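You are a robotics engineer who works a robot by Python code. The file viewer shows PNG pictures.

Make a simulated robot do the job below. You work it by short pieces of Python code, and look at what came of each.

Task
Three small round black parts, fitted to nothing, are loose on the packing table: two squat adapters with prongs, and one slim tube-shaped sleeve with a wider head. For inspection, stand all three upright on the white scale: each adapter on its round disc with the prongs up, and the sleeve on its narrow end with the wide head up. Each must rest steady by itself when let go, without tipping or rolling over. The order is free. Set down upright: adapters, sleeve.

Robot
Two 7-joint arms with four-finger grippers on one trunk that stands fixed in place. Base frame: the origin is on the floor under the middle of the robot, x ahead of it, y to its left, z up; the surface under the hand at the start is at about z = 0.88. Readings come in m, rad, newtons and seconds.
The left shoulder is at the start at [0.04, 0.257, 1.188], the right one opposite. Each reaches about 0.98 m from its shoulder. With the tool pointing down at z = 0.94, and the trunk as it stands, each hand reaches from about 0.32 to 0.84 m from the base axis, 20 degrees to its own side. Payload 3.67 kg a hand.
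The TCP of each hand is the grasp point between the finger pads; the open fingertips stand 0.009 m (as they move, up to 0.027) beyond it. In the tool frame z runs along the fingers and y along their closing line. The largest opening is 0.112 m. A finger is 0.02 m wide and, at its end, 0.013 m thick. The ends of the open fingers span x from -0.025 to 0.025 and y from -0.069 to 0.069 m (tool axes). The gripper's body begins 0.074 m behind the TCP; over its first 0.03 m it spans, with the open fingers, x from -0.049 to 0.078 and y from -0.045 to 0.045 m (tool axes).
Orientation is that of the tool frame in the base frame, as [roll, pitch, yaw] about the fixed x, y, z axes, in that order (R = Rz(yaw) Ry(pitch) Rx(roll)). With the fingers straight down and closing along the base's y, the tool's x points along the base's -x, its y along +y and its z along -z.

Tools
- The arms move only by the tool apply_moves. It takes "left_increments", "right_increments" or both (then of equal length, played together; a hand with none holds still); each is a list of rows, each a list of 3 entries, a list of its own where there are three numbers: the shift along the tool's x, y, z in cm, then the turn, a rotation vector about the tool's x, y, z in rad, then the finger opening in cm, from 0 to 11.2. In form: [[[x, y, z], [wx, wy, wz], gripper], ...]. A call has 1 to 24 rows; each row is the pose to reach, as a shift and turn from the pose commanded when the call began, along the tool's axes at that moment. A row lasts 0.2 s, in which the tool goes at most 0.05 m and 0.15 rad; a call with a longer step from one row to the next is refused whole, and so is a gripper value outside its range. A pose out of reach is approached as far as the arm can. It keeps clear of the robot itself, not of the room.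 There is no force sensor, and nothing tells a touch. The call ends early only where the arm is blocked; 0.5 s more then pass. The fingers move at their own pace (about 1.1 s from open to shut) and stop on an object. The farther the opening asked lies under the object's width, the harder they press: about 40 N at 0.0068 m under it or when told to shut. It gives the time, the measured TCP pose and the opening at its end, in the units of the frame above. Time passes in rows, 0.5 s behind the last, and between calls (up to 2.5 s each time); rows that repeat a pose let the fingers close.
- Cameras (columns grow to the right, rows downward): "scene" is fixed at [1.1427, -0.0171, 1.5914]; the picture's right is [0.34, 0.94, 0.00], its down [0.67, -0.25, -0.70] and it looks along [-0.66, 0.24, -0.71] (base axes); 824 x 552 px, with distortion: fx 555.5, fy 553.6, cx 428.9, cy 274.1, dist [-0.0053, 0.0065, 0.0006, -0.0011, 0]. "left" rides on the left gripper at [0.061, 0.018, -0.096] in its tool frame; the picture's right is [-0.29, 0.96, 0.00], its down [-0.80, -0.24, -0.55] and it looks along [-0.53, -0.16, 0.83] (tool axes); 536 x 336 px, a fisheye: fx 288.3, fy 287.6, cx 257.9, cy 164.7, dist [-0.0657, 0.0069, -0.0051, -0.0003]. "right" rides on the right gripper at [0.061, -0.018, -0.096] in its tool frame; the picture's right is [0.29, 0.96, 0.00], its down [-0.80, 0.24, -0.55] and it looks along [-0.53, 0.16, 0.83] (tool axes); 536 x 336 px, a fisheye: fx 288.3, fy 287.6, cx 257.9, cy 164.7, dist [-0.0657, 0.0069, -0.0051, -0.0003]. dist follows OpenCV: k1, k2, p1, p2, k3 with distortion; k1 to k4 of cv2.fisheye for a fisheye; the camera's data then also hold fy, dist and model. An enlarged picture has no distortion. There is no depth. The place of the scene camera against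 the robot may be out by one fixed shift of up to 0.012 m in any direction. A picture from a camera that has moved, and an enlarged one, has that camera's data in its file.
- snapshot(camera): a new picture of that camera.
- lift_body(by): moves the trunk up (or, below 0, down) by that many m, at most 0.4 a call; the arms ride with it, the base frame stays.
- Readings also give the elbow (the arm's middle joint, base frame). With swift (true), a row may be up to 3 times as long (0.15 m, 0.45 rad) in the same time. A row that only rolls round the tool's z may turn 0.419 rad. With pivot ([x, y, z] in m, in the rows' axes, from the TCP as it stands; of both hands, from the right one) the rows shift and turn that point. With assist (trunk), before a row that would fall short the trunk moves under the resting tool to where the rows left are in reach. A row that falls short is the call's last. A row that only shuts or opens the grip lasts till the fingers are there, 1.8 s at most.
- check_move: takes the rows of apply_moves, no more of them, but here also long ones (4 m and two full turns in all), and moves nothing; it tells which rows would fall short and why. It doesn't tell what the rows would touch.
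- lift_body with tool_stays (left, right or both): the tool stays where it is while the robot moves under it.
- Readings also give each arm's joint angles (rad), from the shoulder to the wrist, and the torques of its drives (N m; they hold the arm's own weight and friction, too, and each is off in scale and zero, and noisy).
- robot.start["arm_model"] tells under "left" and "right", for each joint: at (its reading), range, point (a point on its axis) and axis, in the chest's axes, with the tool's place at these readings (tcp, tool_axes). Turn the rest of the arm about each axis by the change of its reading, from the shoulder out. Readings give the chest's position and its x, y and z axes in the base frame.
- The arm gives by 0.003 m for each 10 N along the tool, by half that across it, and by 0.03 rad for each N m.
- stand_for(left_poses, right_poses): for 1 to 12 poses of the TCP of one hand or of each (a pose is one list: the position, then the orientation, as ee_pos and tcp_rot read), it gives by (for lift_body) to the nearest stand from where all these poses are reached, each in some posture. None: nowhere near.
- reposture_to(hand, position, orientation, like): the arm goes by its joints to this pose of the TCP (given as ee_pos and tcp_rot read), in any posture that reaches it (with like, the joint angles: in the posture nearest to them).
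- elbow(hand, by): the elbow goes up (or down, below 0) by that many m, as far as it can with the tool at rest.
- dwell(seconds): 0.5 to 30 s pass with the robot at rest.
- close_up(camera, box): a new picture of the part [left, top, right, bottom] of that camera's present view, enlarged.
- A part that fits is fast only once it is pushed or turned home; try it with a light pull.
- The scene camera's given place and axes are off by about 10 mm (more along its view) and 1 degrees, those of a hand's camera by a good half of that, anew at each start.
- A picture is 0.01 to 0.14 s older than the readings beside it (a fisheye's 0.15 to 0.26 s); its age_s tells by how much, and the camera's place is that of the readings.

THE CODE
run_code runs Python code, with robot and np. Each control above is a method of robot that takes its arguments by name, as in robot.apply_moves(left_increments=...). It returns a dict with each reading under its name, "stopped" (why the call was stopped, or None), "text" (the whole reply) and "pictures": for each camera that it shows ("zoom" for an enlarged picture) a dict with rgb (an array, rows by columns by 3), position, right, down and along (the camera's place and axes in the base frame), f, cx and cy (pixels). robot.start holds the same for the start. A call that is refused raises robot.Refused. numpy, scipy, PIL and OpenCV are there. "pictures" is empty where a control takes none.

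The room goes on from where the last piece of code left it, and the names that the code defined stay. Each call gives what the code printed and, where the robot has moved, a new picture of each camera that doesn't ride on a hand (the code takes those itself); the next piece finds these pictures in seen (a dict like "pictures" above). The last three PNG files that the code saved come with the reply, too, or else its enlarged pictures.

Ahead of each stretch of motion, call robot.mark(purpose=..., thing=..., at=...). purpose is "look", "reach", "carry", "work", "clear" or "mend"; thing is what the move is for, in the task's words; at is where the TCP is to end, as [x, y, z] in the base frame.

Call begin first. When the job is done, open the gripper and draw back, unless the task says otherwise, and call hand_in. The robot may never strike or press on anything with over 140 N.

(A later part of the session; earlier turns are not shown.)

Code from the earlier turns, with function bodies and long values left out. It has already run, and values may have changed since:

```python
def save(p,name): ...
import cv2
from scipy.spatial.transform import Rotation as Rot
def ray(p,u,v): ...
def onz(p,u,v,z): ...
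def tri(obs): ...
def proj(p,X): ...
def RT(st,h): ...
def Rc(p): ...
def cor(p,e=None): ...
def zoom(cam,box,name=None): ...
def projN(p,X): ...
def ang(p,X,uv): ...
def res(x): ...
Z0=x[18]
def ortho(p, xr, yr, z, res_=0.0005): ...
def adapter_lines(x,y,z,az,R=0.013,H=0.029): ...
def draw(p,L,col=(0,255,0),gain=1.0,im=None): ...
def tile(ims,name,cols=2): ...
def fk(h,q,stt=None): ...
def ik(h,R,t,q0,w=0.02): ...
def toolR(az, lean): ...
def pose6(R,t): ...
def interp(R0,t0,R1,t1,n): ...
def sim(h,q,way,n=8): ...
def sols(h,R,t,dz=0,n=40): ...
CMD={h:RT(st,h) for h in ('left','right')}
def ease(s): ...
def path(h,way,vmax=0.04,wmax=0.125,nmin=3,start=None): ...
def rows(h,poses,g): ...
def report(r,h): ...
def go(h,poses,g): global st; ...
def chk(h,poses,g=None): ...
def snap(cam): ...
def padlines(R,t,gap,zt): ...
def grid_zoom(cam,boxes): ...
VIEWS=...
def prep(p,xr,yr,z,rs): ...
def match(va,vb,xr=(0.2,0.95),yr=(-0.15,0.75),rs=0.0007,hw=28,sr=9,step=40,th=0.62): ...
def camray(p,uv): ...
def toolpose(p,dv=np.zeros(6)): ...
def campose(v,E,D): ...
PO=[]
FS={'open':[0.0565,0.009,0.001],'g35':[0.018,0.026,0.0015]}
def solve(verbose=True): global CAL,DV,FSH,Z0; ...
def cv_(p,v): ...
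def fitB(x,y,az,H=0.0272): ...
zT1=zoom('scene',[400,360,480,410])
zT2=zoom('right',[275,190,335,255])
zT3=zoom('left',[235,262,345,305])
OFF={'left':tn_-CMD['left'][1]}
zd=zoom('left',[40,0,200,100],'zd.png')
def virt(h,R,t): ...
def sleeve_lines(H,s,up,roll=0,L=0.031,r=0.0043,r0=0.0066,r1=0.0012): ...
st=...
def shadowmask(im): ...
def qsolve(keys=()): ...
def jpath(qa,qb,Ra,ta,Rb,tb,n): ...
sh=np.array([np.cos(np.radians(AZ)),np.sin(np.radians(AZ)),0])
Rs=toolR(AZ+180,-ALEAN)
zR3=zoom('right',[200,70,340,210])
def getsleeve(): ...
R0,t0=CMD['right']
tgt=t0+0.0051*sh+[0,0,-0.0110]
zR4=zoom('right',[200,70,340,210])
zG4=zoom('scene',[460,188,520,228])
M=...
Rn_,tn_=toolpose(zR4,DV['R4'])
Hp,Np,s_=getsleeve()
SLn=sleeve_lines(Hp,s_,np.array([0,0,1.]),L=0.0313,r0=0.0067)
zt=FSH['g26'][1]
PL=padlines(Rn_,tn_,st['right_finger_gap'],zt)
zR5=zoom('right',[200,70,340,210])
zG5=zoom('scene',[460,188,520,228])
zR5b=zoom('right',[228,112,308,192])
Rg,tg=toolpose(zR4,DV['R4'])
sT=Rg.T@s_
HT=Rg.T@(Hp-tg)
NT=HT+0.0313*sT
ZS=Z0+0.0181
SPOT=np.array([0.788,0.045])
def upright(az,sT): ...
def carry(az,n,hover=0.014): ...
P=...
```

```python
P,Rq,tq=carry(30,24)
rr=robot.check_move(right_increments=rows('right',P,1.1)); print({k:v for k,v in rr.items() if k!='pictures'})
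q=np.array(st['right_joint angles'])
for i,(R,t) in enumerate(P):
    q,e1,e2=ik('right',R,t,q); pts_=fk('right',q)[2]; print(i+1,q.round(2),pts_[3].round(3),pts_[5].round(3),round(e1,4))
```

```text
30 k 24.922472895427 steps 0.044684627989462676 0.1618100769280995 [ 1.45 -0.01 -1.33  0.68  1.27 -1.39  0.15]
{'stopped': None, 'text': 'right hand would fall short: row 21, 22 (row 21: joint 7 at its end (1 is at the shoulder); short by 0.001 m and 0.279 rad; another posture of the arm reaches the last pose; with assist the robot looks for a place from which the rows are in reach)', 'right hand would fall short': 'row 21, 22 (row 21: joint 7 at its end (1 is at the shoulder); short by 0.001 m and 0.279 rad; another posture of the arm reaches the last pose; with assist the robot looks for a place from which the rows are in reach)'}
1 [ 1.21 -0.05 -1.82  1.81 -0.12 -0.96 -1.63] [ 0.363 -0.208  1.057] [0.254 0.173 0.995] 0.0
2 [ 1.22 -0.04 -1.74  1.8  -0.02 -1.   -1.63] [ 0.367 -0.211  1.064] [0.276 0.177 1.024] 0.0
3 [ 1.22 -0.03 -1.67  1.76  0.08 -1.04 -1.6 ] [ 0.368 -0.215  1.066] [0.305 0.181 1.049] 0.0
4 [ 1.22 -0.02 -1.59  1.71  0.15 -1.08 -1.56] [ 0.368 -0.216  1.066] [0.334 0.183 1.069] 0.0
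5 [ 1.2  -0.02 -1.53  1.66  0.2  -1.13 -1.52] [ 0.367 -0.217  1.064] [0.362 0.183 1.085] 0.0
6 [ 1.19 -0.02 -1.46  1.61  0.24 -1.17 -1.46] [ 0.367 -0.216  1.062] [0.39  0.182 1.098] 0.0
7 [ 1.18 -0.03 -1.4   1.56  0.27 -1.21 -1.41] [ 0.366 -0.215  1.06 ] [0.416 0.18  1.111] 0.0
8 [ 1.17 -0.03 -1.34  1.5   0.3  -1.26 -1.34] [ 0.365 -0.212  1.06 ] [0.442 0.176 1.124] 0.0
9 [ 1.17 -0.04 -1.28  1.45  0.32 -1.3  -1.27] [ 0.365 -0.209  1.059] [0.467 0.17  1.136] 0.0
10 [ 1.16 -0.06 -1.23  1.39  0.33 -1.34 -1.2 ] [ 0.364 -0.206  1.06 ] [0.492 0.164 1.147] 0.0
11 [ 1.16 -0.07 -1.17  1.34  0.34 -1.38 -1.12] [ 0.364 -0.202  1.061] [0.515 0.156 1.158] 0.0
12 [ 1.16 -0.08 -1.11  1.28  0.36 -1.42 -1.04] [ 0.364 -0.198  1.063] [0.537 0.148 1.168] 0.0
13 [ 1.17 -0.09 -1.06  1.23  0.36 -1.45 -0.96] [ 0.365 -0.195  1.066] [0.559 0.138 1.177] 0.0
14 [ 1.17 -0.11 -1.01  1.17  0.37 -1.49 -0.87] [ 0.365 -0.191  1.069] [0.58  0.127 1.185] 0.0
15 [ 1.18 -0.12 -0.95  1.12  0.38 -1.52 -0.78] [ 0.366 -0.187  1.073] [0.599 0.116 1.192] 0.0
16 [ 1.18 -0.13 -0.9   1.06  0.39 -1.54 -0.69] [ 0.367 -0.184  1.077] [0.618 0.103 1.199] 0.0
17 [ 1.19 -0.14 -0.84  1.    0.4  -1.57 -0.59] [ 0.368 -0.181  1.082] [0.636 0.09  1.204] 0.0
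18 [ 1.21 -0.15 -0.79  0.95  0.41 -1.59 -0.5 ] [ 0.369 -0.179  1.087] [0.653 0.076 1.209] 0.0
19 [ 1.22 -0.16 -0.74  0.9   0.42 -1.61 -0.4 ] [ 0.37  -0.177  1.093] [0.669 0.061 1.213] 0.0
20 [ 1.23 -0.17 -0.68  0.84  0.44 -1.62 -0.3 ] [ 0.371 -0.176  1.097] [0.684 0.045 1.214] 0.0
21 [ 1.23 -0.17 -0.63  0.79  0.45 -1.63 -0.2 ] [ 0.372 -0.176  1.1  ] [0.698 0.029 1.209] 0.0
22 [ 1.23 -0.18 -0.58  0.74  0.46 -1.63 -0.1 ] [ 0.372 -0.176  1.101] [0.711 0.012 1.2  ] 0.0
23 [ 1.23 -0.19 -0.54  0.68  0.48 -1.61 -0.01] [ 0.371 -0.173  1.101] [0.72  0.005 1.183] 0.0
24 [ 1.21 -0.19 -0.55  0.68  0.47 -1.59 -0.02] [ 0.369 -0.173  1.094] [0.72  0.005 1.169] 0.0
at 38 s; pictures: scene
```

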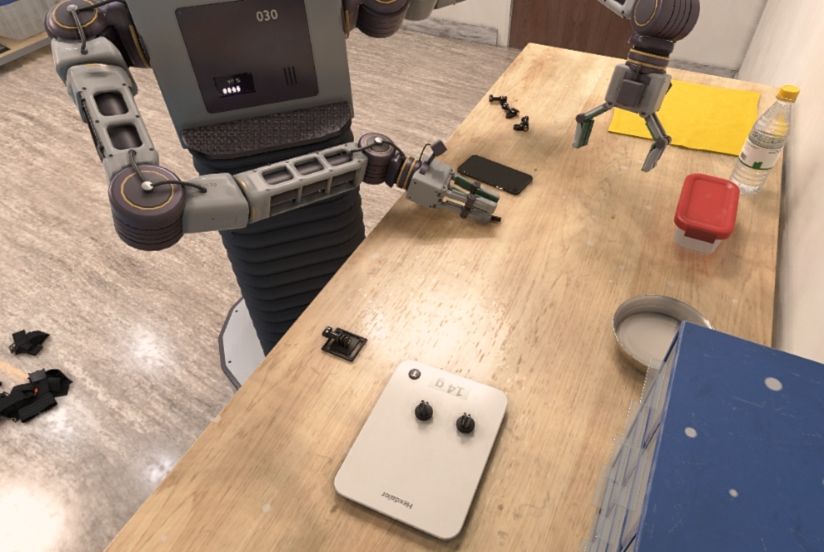

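```python
from scipy.spatial.transform import Slerp
from scipy.interpolate import PchipInterpolator as PI
def dense(az,zk,lag,hover=0.014):
    R0,t0=CMD['right']; Rq=upright(az,sT); tq=np.r_[SPOT,ZS]-Rq@NT-OFF['right']; end=tq+[0,0,hover]
    qa=ik('right',R0,t0,np.array(st['right_joint angles']),0.01)[0]
    qb=ik('right',Rq,end,np.array([1.45,0,-1.3,0.8,1.3,-1.3,-0.1]),0.01)[0]
    Fa,Fb=fk('right',qa),fk('right',qb); ea=Rot.from_matrix(R0@Fa[0].T).as_rotvec()
    J=[(R0,t0)]+jpath(qa,qb,R0,t0,Rq,end,200); S=np.linspace(0,1,201)
    Q=Slerp(S,Rot.from_matrix(np.array([J[0][0]]+[Rot.from_rotvec(ea*(1-s)).as_matrix()@j[0] for s,j in zip(S[1:],J[1:])]))); T=np.array([j[1] for j in J])
    U=np.linspace(0,1,601); s=np.clip((U-lag)/(0.965-lag),0,1); sx=np.clip((U-lag)/(0.93-lag),0,1)
    z=PI(*zk(t0[2],end[2]))(U); TT=np.c_[np.stack([np.interp(sx,S,T[:,i]) for i in range(2)],1),z]; RR=Q(s)
    dd=np.maximum(np.linalg.norm(np.diff(TT,axis=0),axis=1)/0.04,(RR[1:]*RR[:-1].inv()).magnitude()/0.14)
    return np.r_[0,np.cumsum(dd+1e-9)],RR,TT,Rq,tq
def sample(k,RR,TT,k1,n):
    v=np.minimum(1,np.minimum((np.arange(n)+0.6)/1.8,(n-1-np.arange(n)+0.5)/1.8)); kk=np.minimum(np.cumsum(v)/v.sum()*k1,k[-1])
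    Q=Slerp(k,RR); out=[(Q(x).as_matrix(),np.array([np.interp(x,k,TT[:,i]) for i in range(3)])) for x in kk]
    prev=[CMD['right']]+out[:-1]
    print('steps',max(np.linalg.norm(o[1]-p[1]) for o,p in zip(out,prev)),max(np.linalg.norm(Rot.from_matrix(o[0]@p[0].T).as_rotvec()) for o,p in zip(out,prev)))
    return out
k,RR,TT,Rq,tq=dense(32,lambda a,b:([0,0.05,0.2,0.6,0.82,0.93,1],[a,a+0.03,0.985,1.015,1.01,b+0.035,b]),0.025)
print(k[-1]); P=sample(k,RR,TT,5.6,8); print(np.array([p[1] for p in P]).round(3))
rr=chk('right',P,1.1)
if 'every row is in reach' in rr['text']:
    robot.mark(purpose='carry',thing='sleeve',at=[float(v) for v in tq])
    r=go('right',P,1.1)
    Rn_,tn_=CMD['right'][0],CMD['right'][1]+OFF['right']; Hw=tn_+Rn_@HT; sw=Rn_@sT; mid=Hw+0.015*sw
    def zat(cam,X,w,h=None):
        p=cor(snap(cam)); u,v=projN(p,X)[0]; h=h or w; return zoom(cam,[u-w/2,v-h/2,u+w/2,v+h/2])
    zR6=zoom('right',[228,112,308,192]); zG6=zat('scene',mid,66,44); zL6=zat('left',mid,60)
    SLn=sleeve_lines(Hw,sw,Rn_@(Rg.T@np.array([0,0,1.])),L=0.0313,r0=0.0067)
    tile([draw(zR6,[],gain=1.8),draw(cor(zG6),SLn,gain=1.3),draw(zR5b,[],gain=1.8),draw(cv_(zL6,'L8'),SLn,gain=1.5)],'t.png')
```

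```text
25.744833252547853
steps 0.03518697259064405 0.12378273559441867
[[0.376 0.345 0.924]
 [0.398 0.341 0.942]
 [0.43  0.334 0.956]
 [0.46  0.325 0.968]
 [0.489 0.315 0.977]
 [0.516 0.304 0.984]
 [0.538 0.294 0.988]
 [0.544 0.29  0.989]]
8 rows: every row is in reach
right t=39.8 stopped None pos [0.5431 0.2907 0.989 ] err mm [-1.4  0.3  0. ] rot err [-0.0034 -0.0012 -0.0007] gap 0.0145 q [1.199, -0.014, -1.485, 1.648, 0.225, -1.171, -1.485] chest z 1.1864
at 40 s; pictures: scene, t.png
```

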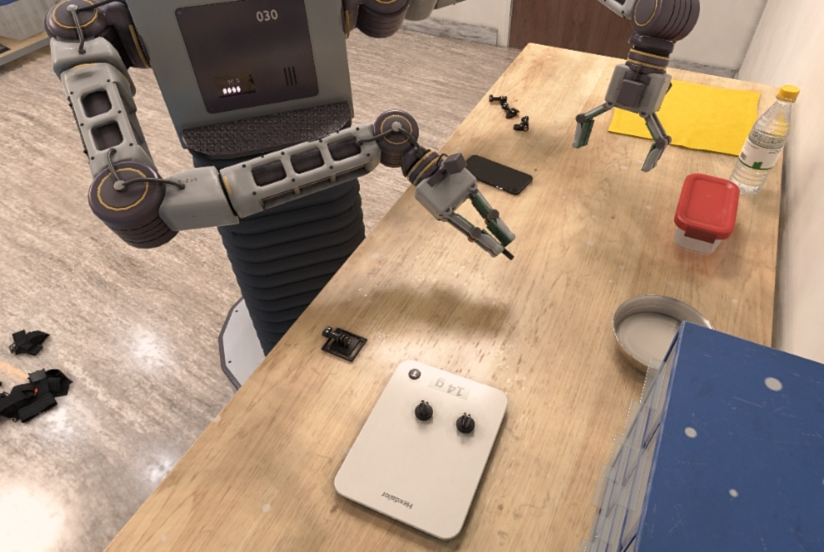

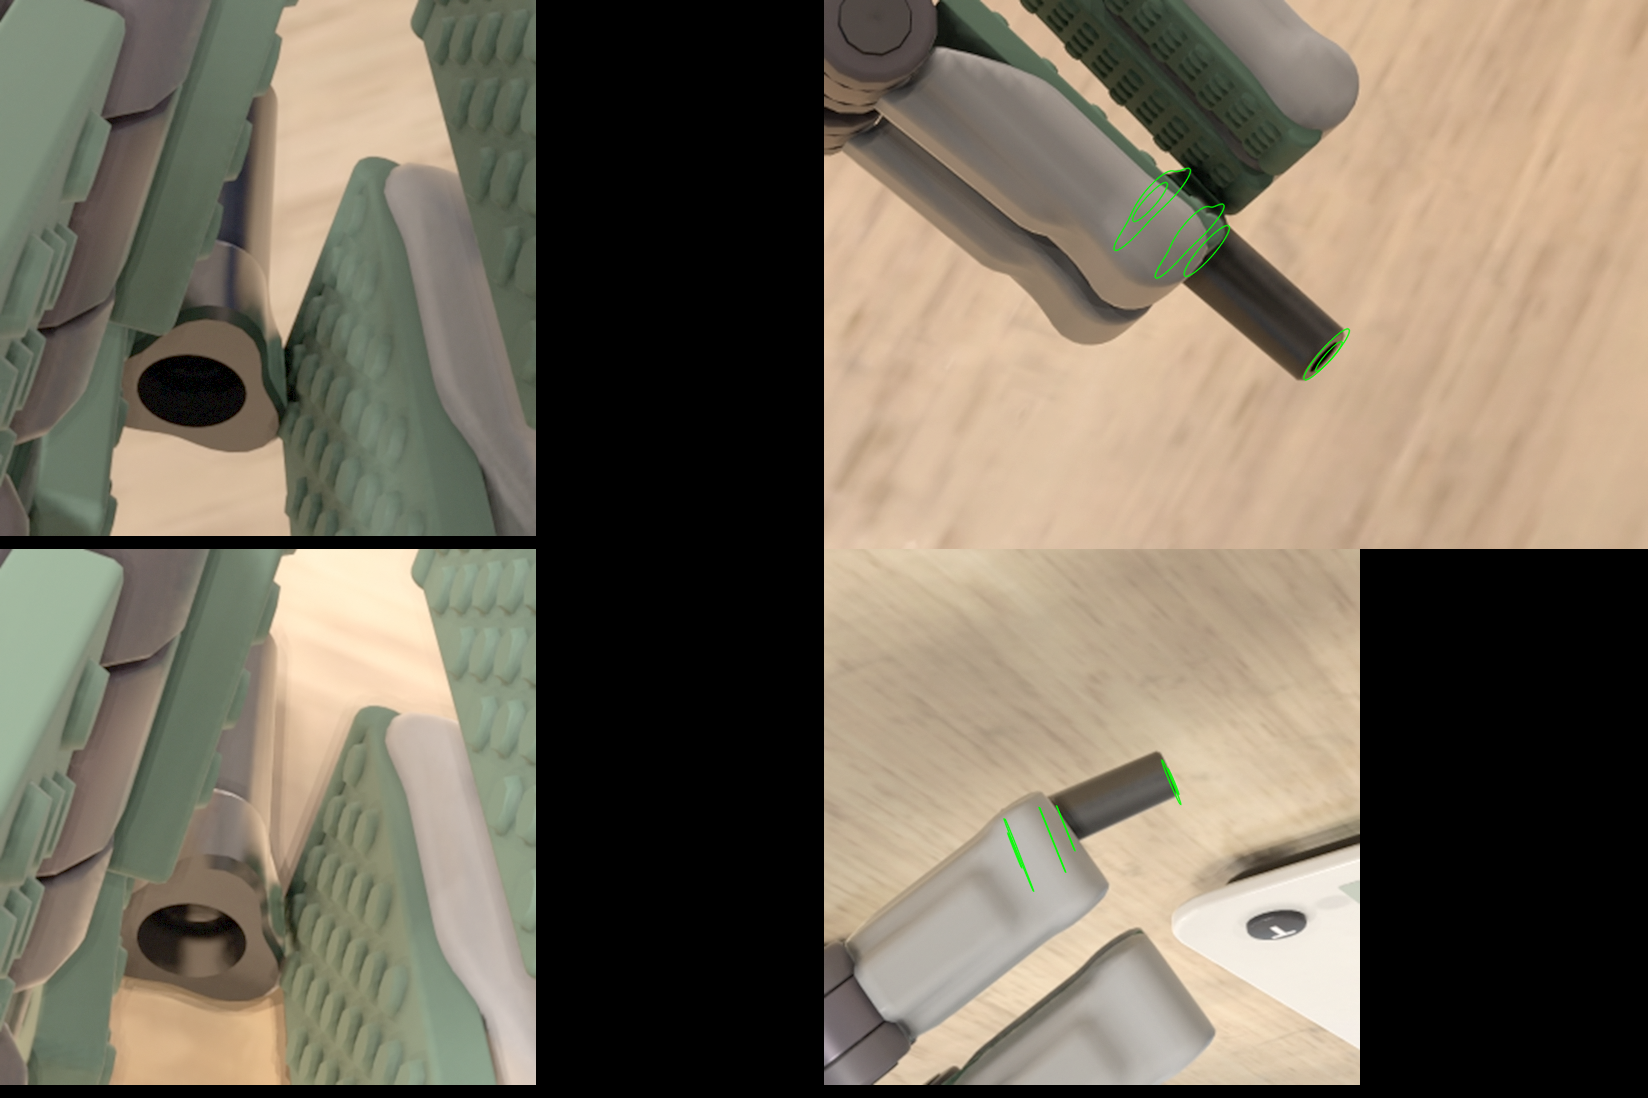

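```python
k,RR,TT,Rq,tq=dense(32,lambda a,b:([0,0.3,0.55,0.8,0.92,1],[a,1.008,1.014,1.006,b+0.03,b]),0.0)
print(k[-1]); n=int(np.ceil(k[-1]+1.0)); P=sample(k,RR,TT,k[-1],min(n,24)); P[-1]=(Rq,tq+[0,0,0.014])
print(np.array([np.r_[p[1],p[1]+p[0]@NT] for p in P]).round(3)[::3], np.linalg.norm(rows('right',P,1.1)[-1][1]))
rr=chk('right',P,1.1)
if 'every row is in reach' in rr['text']:
    r=go('right',P,1.1)
    Rn_,tn_=CMD['right'][0],CMD['right'][1]+OFF['right']; Hw=tn_+Rn_@HT; sw=Rn_@sT; mid=Hw+0.02*sw
    zR7=zoom('right',[228,112,308,192]); zG7=zat('scene',mid,66,44); zL7=zat('left',mid,50); r7=snap('right')
    SLn=sleeve_lines(Hw,sw,Rn_@(Rg.T@np.array([0,0,1.])),L=0.0313,r0=0.0067)
    tile([draw(zR7,[],gain=1.8),draw(cor(zG7),SLn,gain=1.3),r7['rgb'],draw(cv_(zL7,'L8'),SLn,gain=1.2)],'t.png')
```

```text
20.110962011656568
steps 0.025386829069675165 0.13846886990668275
[[0.552 0.286 0.99  0.579 0.311 0.956]
 [0.613 0.247 1.001 0.638 0.269 0.964]
 [0.663 0.202 1.008 0.687 0.223 0.97 ]
 [0.701 0.157 1.013 0.724 0.176 0.973]
 [0.729 0.115 1.014 0.752 0.132 0.973]
 [0.749 0.076 1.009 0.772 0.092 0.968]
 [0.763 0.042 0.993 0.786 0.056 0.951]
 [0.767 0.032 0.954 0.789 0.045 0.912]] 2.743575342031864
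22 rows: every row is in reach
right t=44.8 stopped None pos [0.7688 0.0324 0.9548] err mm [1.8 0.8 0.5] rot err [-0.0022  0.0004  0.0022] gap 0.0145 q [1.199, -0.173, -0.553, 0.728, 0.483, -1.607, -0.044] chest z 1.1872
at 45 s; pictures: scene, t.png
```

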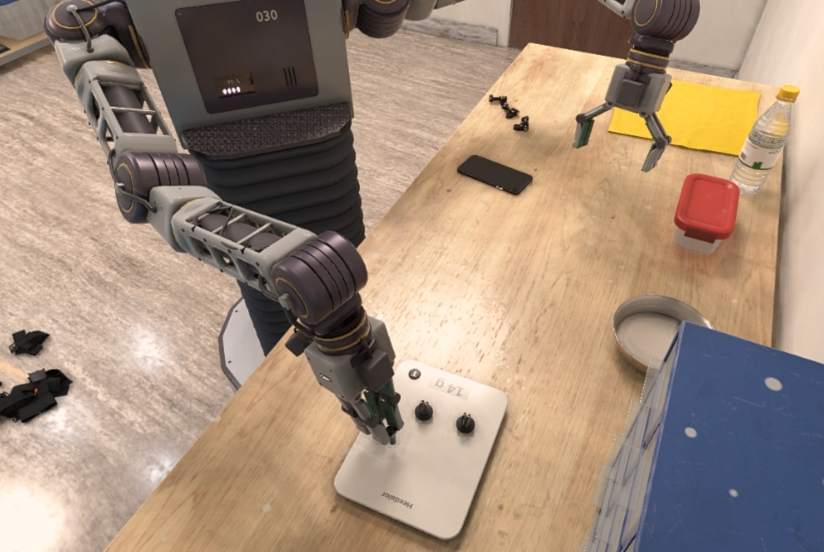

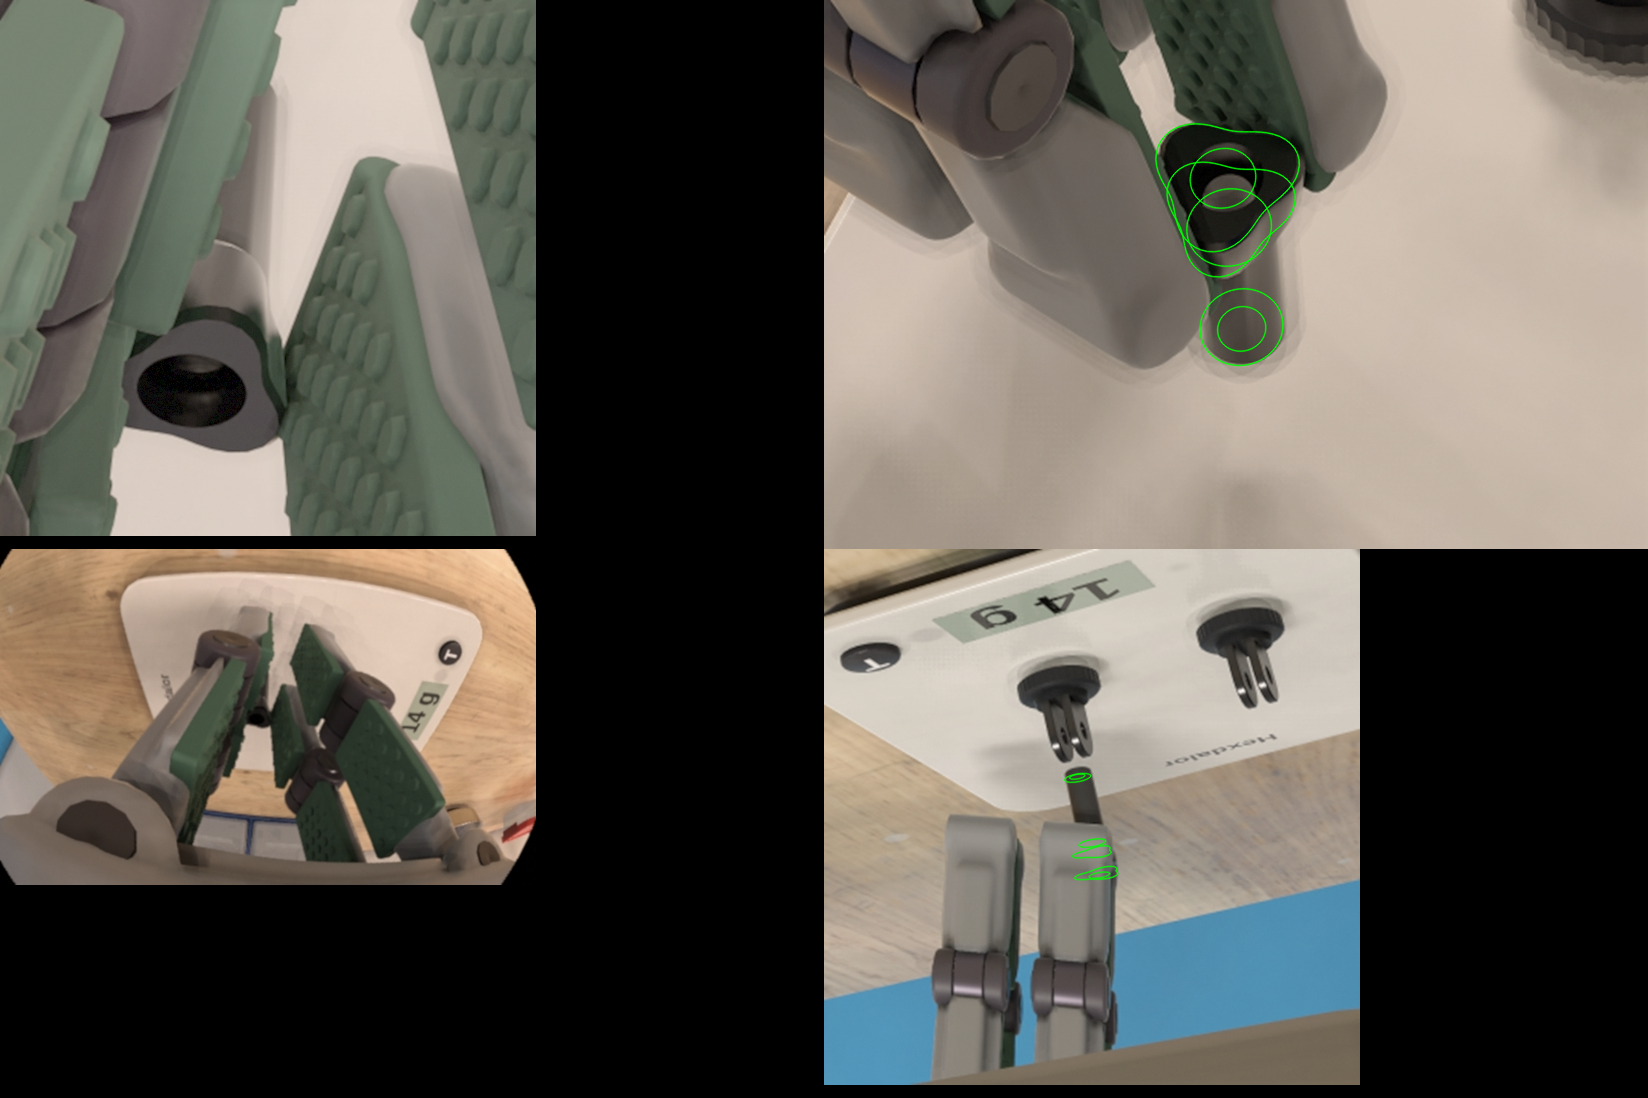

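```python
VIEWS['R5']=grid_zoom('right',[[x,y,x+120,y+120] for x,y in ((10,10),(20,100),(110,0),(280,0),(400,0),(410,100),(200,190))]); DV['R5']=np.zeros(6)
VIEWS['L9']=[zL7]+grid_zoom('left',[[x,y,x+130,y+130] for x,y in ((140,0),(250,0),(150,110),(260,110),(230,180))]); DV['L9']=np.zeros(6)
tablemask=lambda im:(lambda hsv:(hsv[...,0]>=7)&(hsv[...,0]<=24)&(hsv[...,2]>95)&(hsv[...,1]>60)&(hsv[...,1]<160))(cv2.cvtColor(im,cv2.COLOR_RGB2HSV).astype(int))
for va,vb in (('S','R5'),('R1','R5'),('L7','R5')):
    m=match(va,vb,xr=(0.5,1.05),yr=(-0.25,0.35),step=22); M+=m; print(va,vb,len(m))
for va,vb in (('S','L9'),('L8','L9')):
    m=match(va,vb,step=40); M+=m; print(va,vb,len(m))
qsolve(('R5','L9'))
Rn_,tn_=toolpose(VIEWS['R5'][0],DV['R5']); print('true-cmd',(tn_-CMD['right'][1])*1000,Rot.from_matrix(Rn_@CMD['right'][0].T).as_rotvec())
Hp,Np,s_=getsleeve(); Rg,tg=toolpose(zR4,DV['R4']); sT=Rg.T@s_; HT=Rg.T@(Hp-tg); NT=Rg.T@(Np-tg)
Hw,Nw,sw=tn_+Rn_@HT,tn_+Rn_@NT,Rn_@sT; print('end',Nw,'above table',Nw[2]-Z0,'axis',sw,'len',np.linalg.norm(NT-HT))
q1,q2,q3,q4=cor(zT1),cv_(zT2,'R1'),cv_(zT3,'L1'),cv_(zd,'L3')
for u1,u2,u3,u4 in zip([(345,155),(746,295),(685,434),(280,290),(275,201)],[(310,239),(435,423),(328,462),(198,285),(246,238)],[(151,262),(310,231),(321,252),(167,279),(144,271)],[(212,243),(462,137),(517,266),(298,348),(236,300)]):
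    X=tri([(q1,*u1),(q2,*u2),(q3,*u3),(q4,*u4)]); print(X[0][2]-Z0,X[1])
SLn=sleeve_lines(Hw,sw,Rn_@(Rg.T@np.array([0,0,1.])),L=np.linalg.norm(NT-HT),r0=0.0067)
zL7b=zat('left',Nw+[0,0,0.008],22)
vert=[np.array([Nw+[0,0,-0.014],Nw+[0,0,0.04]])]
tile([draw(cv_(zL7b,'L9'),SLn+vert,gain=1.2),draw(cor(zG7),SLn,gain=1.3),draw(cv_(zR7,'R5'),SLn,gain=1.8),draw(zG7,[],gain=1.5)],'t.png')
```

```text
S R5 32
R1 R5 14
L7 R5 4
S L9 65
L8 L9 127
pads rms 0.43380527490992093
S R5 32 median mm 0.1585858894338359
R1 R5 14 median mm 0.10848155725374045
L7 R5 4 median mm 0.22840962567410739
S L9 65 median mm 0.11605129025269145
L8 L9 127 median mm 0.06479306116111681
{'left': array([-0.0032,  0.0026,  0.0035,  0.0016, -0.0032,  0.0131]), 'right': array([-0.0036,  0.0046,  0.0106, -0.0028, -0.0083, -0.0023]), 'scene': array([-0.0035,  0.0055,  0.0168, -0.0015, -0.0187,  0.0001])} 
Z0 0.8801408778691077 +- 0.0002945427986960252 {'open': array([0.0565, 0.0087]), 'g35': array([0.0179, 0.025 ]), 'g26': array([0.0136, 0.0262])}
true-cmd [-1.074   1.7812  0.1417] [-0.0016 -0.0004  0.0009]
end [0.7876 0.047  0.9114] above table 0.03123626277608249 axis [ 0.0007 -0.0019 -1.    ] len 0.031436328606272705
0.018455055852285573 [0.0002, 0.0002, 0.0002, 0.0001]
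0.01827687328441885 [0.0001, 0.0001, 0.0001, 0.0003]
0.01849855215815377 [0.0001, 0.0003, 0.0002, 0.0003]
0.01825852821495888 [0.0, 0.0002, 0.0002, 0.0003]
0.017739036027507704 [0.0007, 0.0002, 0.0003, 0.0005]
at 45 s; pictures: t.png
```

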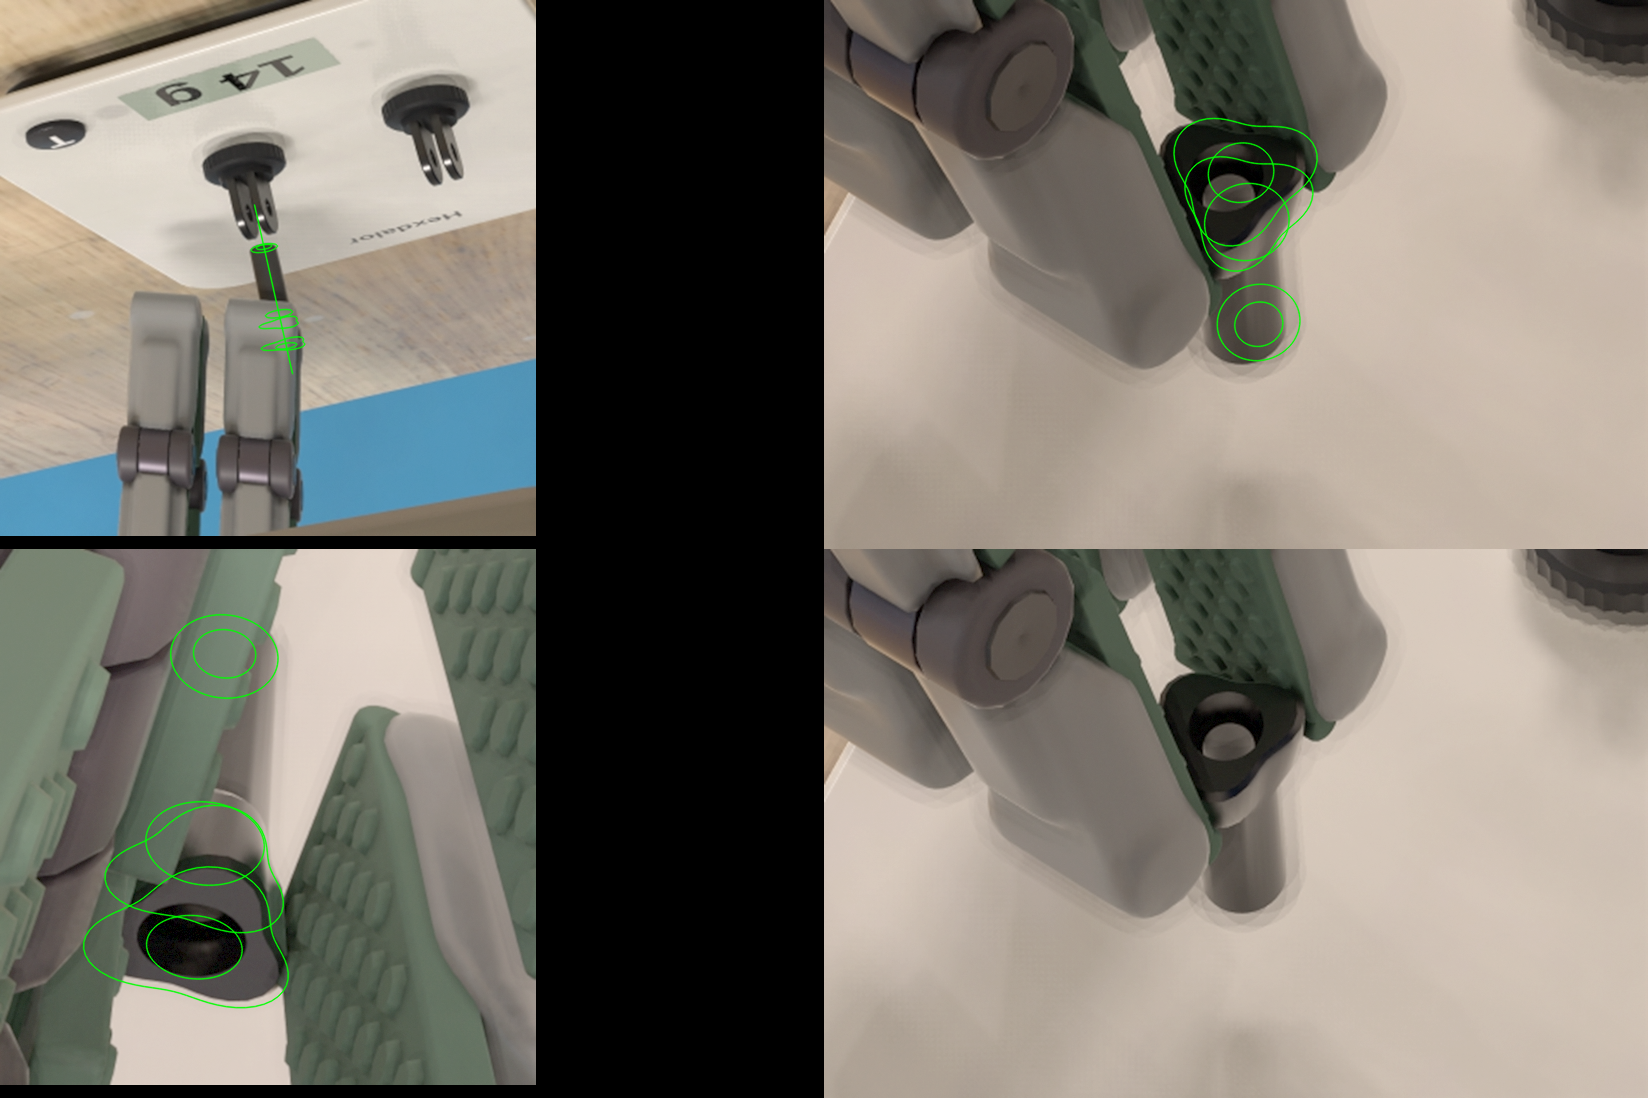

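```python
zG7b=zat('scene',Hw+0.02*sw,66,44)
R0,t0=CMD['right']
P=[(R0,t0+[0,0,-dz]) for dz in (0.004,0.008,0.0108,0.0123,0.0130)]
r=go('right',P,1.1)
zR8=zoom('right',[228,112,308,192]); zG8=zat('scene',Hw+0.02*sw-[0,0,0.013],66,44); zD=zoom('right',[375,105,475,205]); zL8=zat('left',Nw,30)
tile([draw(cor(zG7b),SLn,gain=1.3),draw(zG8,[],gain=1.3),draw(zR8,[],gain=1.8),zD['rgb'],zL8['rgb']],'t.png')
```

```text
right t=46.4 stopped None pos [0.7675 0.0327 0.9418] err mm [0.5 1.1 0.5] rot err [-0.0025 -0.001   0.0029] gap 0.0145 q [1.18, -0.171, -0.557, 0.731, 0.478, -1.592, -0.045] chest z 1.1872
at 46 s; pictures: scene, t.png
```

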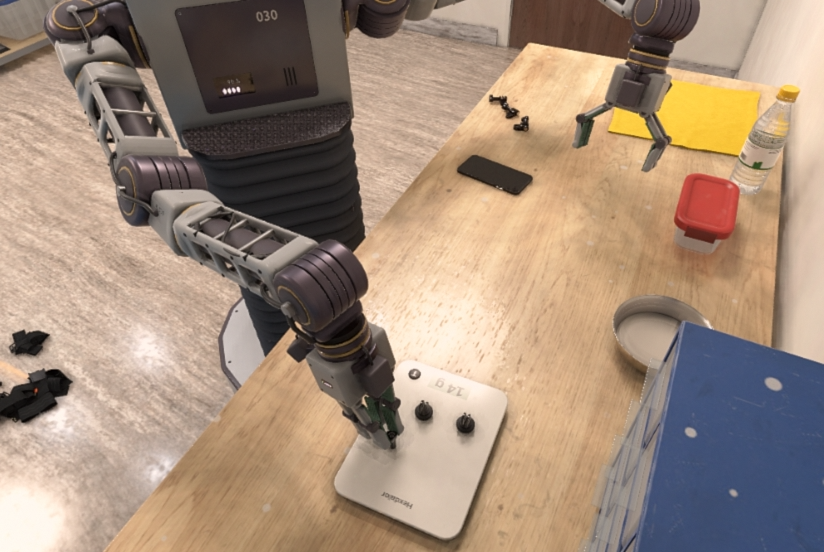

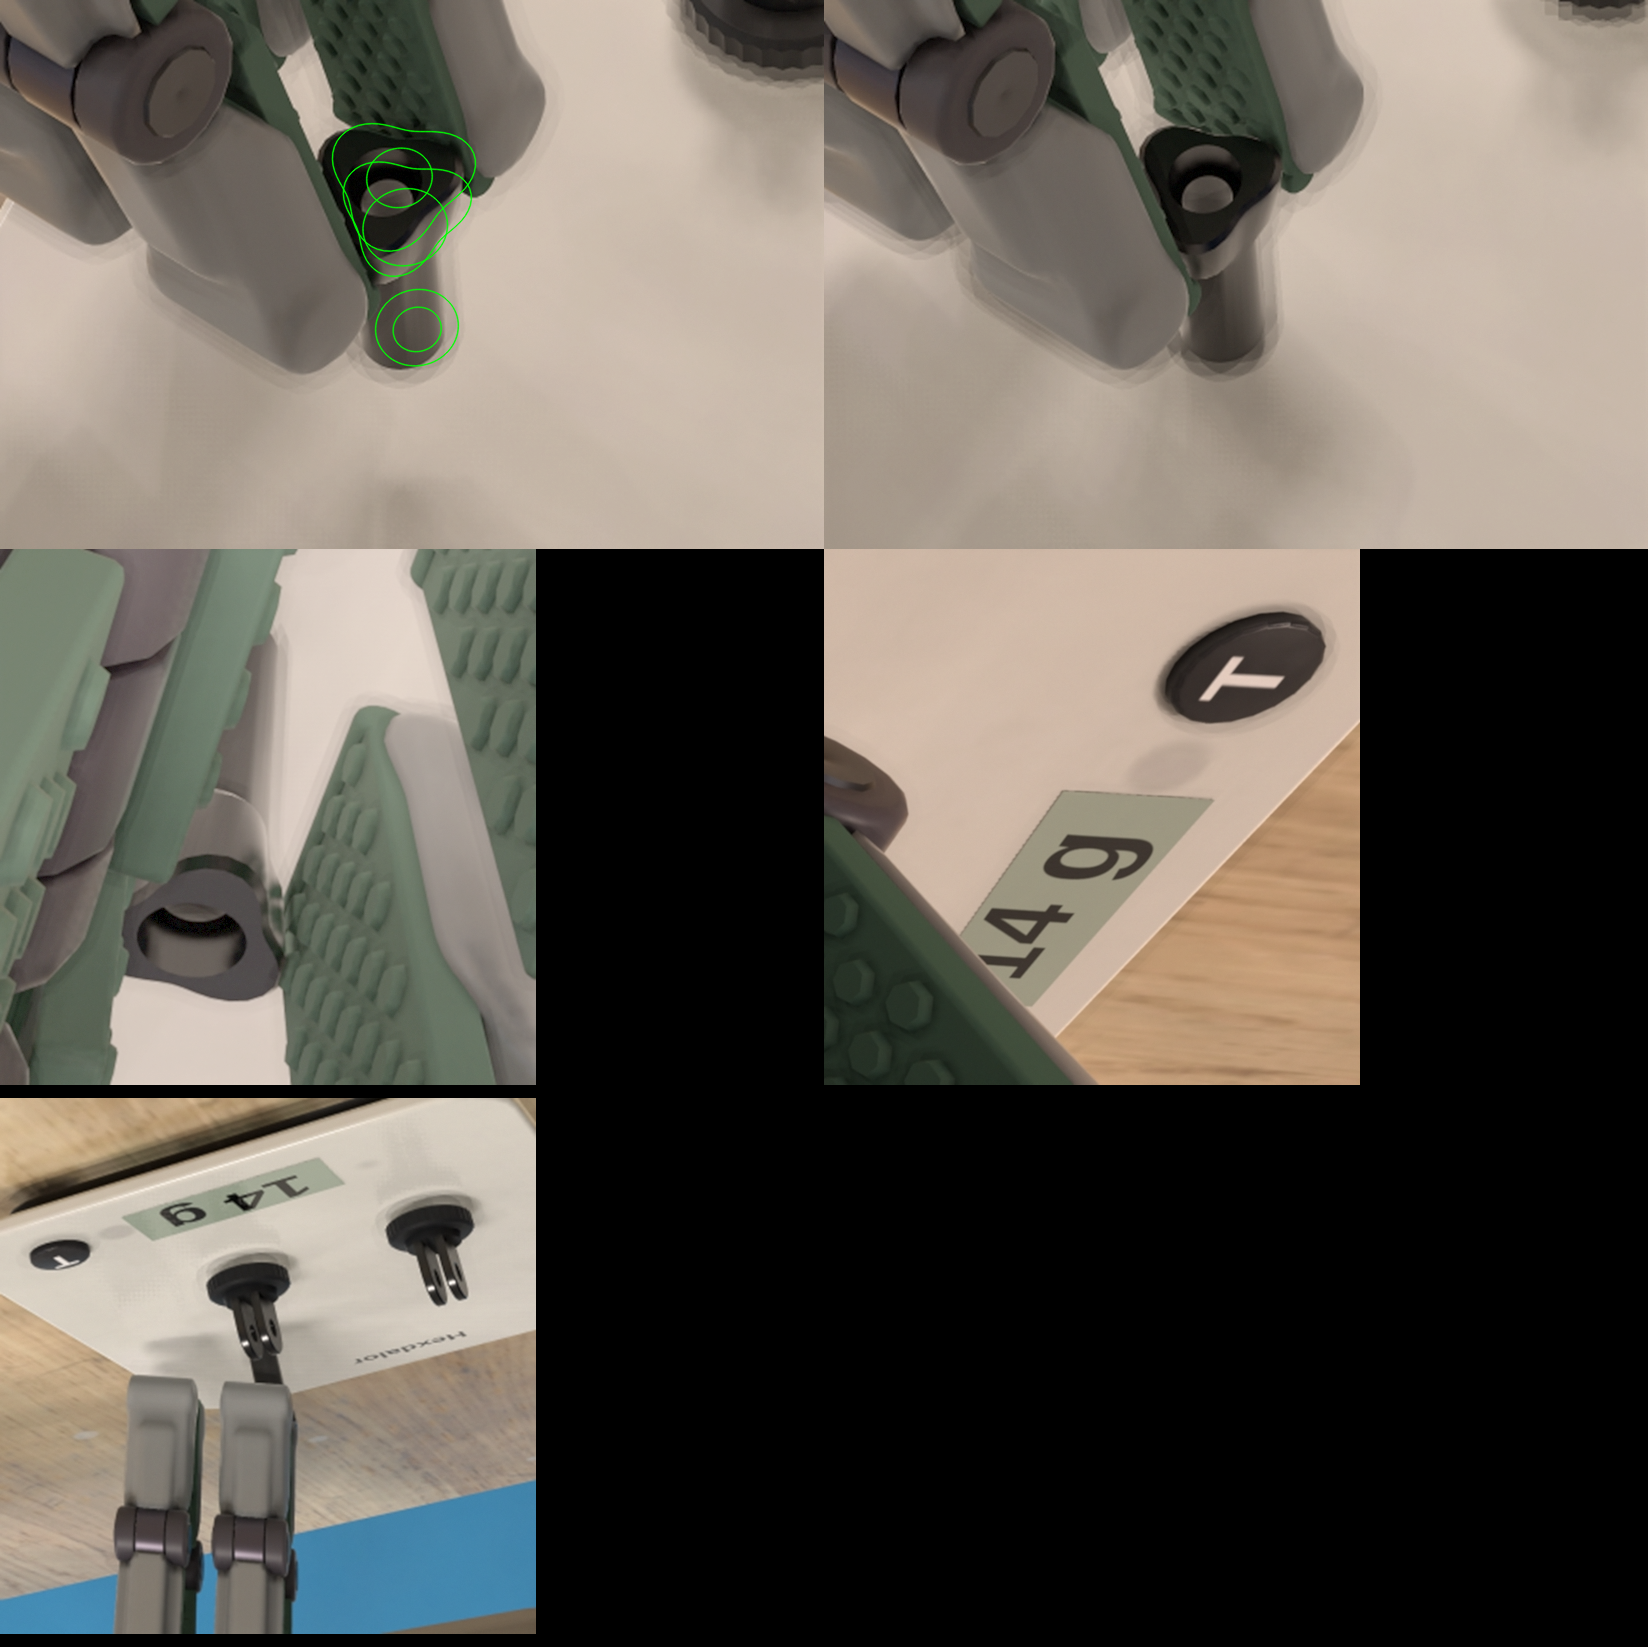

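```python
VIEWS['R6']=[zD]+grid_zoom('right',[[x,y,x+120,y+120] for x,y in ((5,0),(10,90),(100,0),(300,0),(405,0),(415,100),(200,190))]); DV['R6']=np.zeros(6)
for va,vb in (('S','R6'),('R1','R6'),('R5','R6')):
    m=match(va,vb,xr=(0.5,1.05),yr=(-0.25,0.35),step=22); M+=m; print(va,vb,len(m))
qsolve(('R5','R6'))
Rg,tg=toolpose(zR4,DV['R4']); Hp,Np,s_=getsleeve(); sT=Rg.T@s_; HT=Rg.T@(Hp-tg); NT=Rg.T@(Np-tg)
for v in ('R5','R6'):
    Rn_,tn_=toolpose(VIEWS[v][0],DV[v]); print(v,tn_+Rn_@NT,(tn_+Rn_@NT)[2]-Z0,Rn_@sT,DV[v]*1000)
D0=[tri([(q1,*u1),(q2,*u2),(q3,*u3),(q4,*u4)])[0] for u1,u2,u3,u4 in zip([(345,155),(280,290)],[(310,239),(198,285)],[(151,262),(167,279)],[(212,243),(298,348)])]
print(projN(cv_(zD,'R6'),np.array(D0)),'seen (390,251),(238,242)')
mm=[m for m in M if m[2][0]=='R6' and m[1][0]=='S']; print(np.array([m[4][:2] for m in mm]).round(2).tolist())
```

```text
S R6 31
R1 R6 23
R5 R6 136
pads rms 0.45443865961906216
S R5 32 median mm 0.15591475534325974
R1 R5 14 median mm 0.0843669676415378
L7 R5 4 median mm 0.1897637337945473
S R6 31 median mm 0.14378300994789364
R1 R6 23 median mm 0.06995657854744702
R5 R6 136 median mm 0.06931849668608843
{'left': array([-0.0032,  0.0026,  0.0034,  0.0016, -0.0031,  0.013 ]), 'right': array([-0.0036,  0.0045,  0.0107, -0.0026, -0.0081, -0.0022]), 'scene': array([-0.0033,  0.0053,  0.0167, -0.0015, -0.0188,  0.0001])} 
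Z0 0.8803247384087185 +- 0.0002892551463262624 {'open': array([0.0565, 0.0087]), 'g35': array([0.0179, 0.025 ]), 'g26': array([0.0136, 0.0265])}
R5 [0.7877 0.047  0.9115] 0.031207397685072413 [ 0.0007 -0.0017 -1.    ] [ 0.7002  0.1818 -0.5329  0.8669 -1.0697  0.0153]
R6 [0.788  0.0458 0.8991] 0.018731659770970466 [-0.0005 -0.0029 -1.    ] [-0.2032 -0.1175 -1.6853 -0.8435  1.8172 -0.464 ]
[[385.8072 251.1434]
 [235.0944 241.7876]] seen (390,251),(238,242)
[[0.62, 0.3], [0.62, 0.31], [0.63, 0.27], [0.63, 0.28], [0.63, 0.3], [0.63, 0.31], [0.65, 0.27], [0.65, 0.28], [0.65, 0.3], [0.65, 0.31], [0.66, 0.27], [0.66, 0.28], [0.66, 0.3], [0.66, 0.31], [0.68, 0.01], [0.68, 0.02], [0.68, 0.25], [0.68, 0.27], [0.68, 0.3], [0.68, 0.31], [0.7, 0.24], [0.7, 0.25], [0.7, 0.27], [0.7, 0.28], [0.7, 0.3], [0.7, 0.31], [0.71, 0.25], [0.71, 0.27], [0.71, 0.28], [0.71, 0.3], [0.71, 0.31]]
at 46 s; pictures: 243_zoom.png, 244_zoom.png, 245_zoom.png
```

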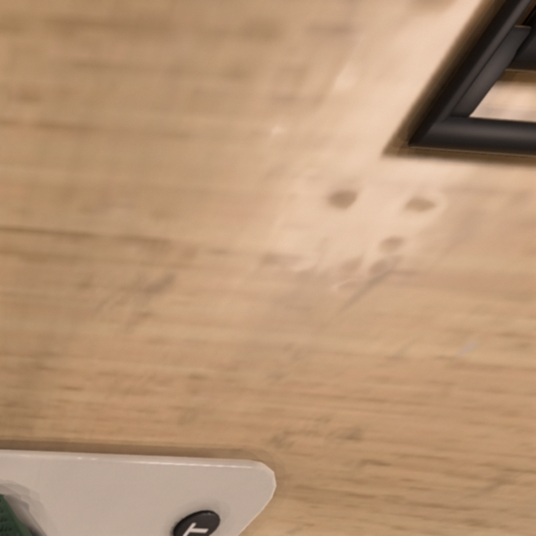

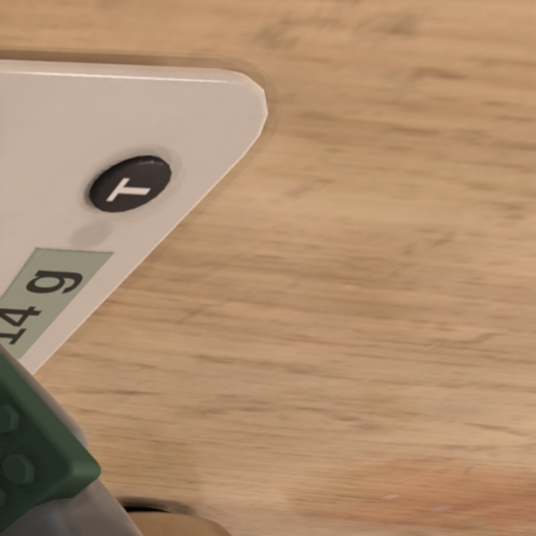

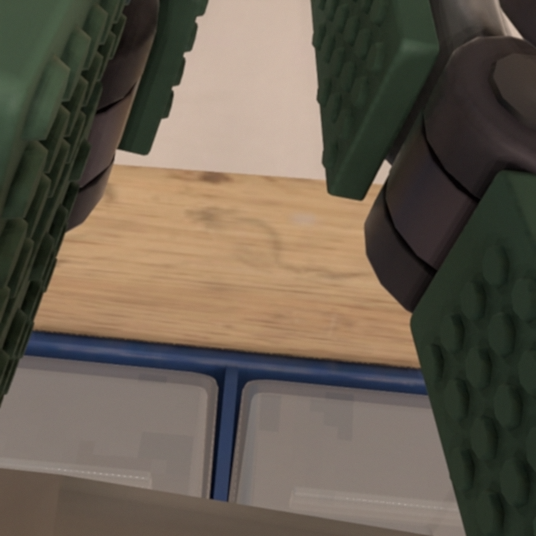

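```python
R0,t0=CMD['right']
r=go('right',[(R0,t0+[0,0,-0.0008])],1.1)
zR9=zoom('right',[228,112,308,192]); zG9=zat('scene',Hw+0.02*sw-[0,0,0.013],66,44); zD=zoom('right',[375,105,475,205])
tile([draw(zR9,[],gain=1.8),draw(zG9,[],gain=1.3),zD['rgb']],'t.png')
```

```text
right t=46.8 stopped None pos [0.7669 0.0313 0.9409] err mm [-0.1 -0.3  0.4] rot err [-0.0025 -0.001   0.0029] gap 0.0145 q [1.175, -0.169, -0.559, 0.738, 0.478, -1.593, -0.044] chest z 1.1872
at 47 s; pictures: scene, t.png
```

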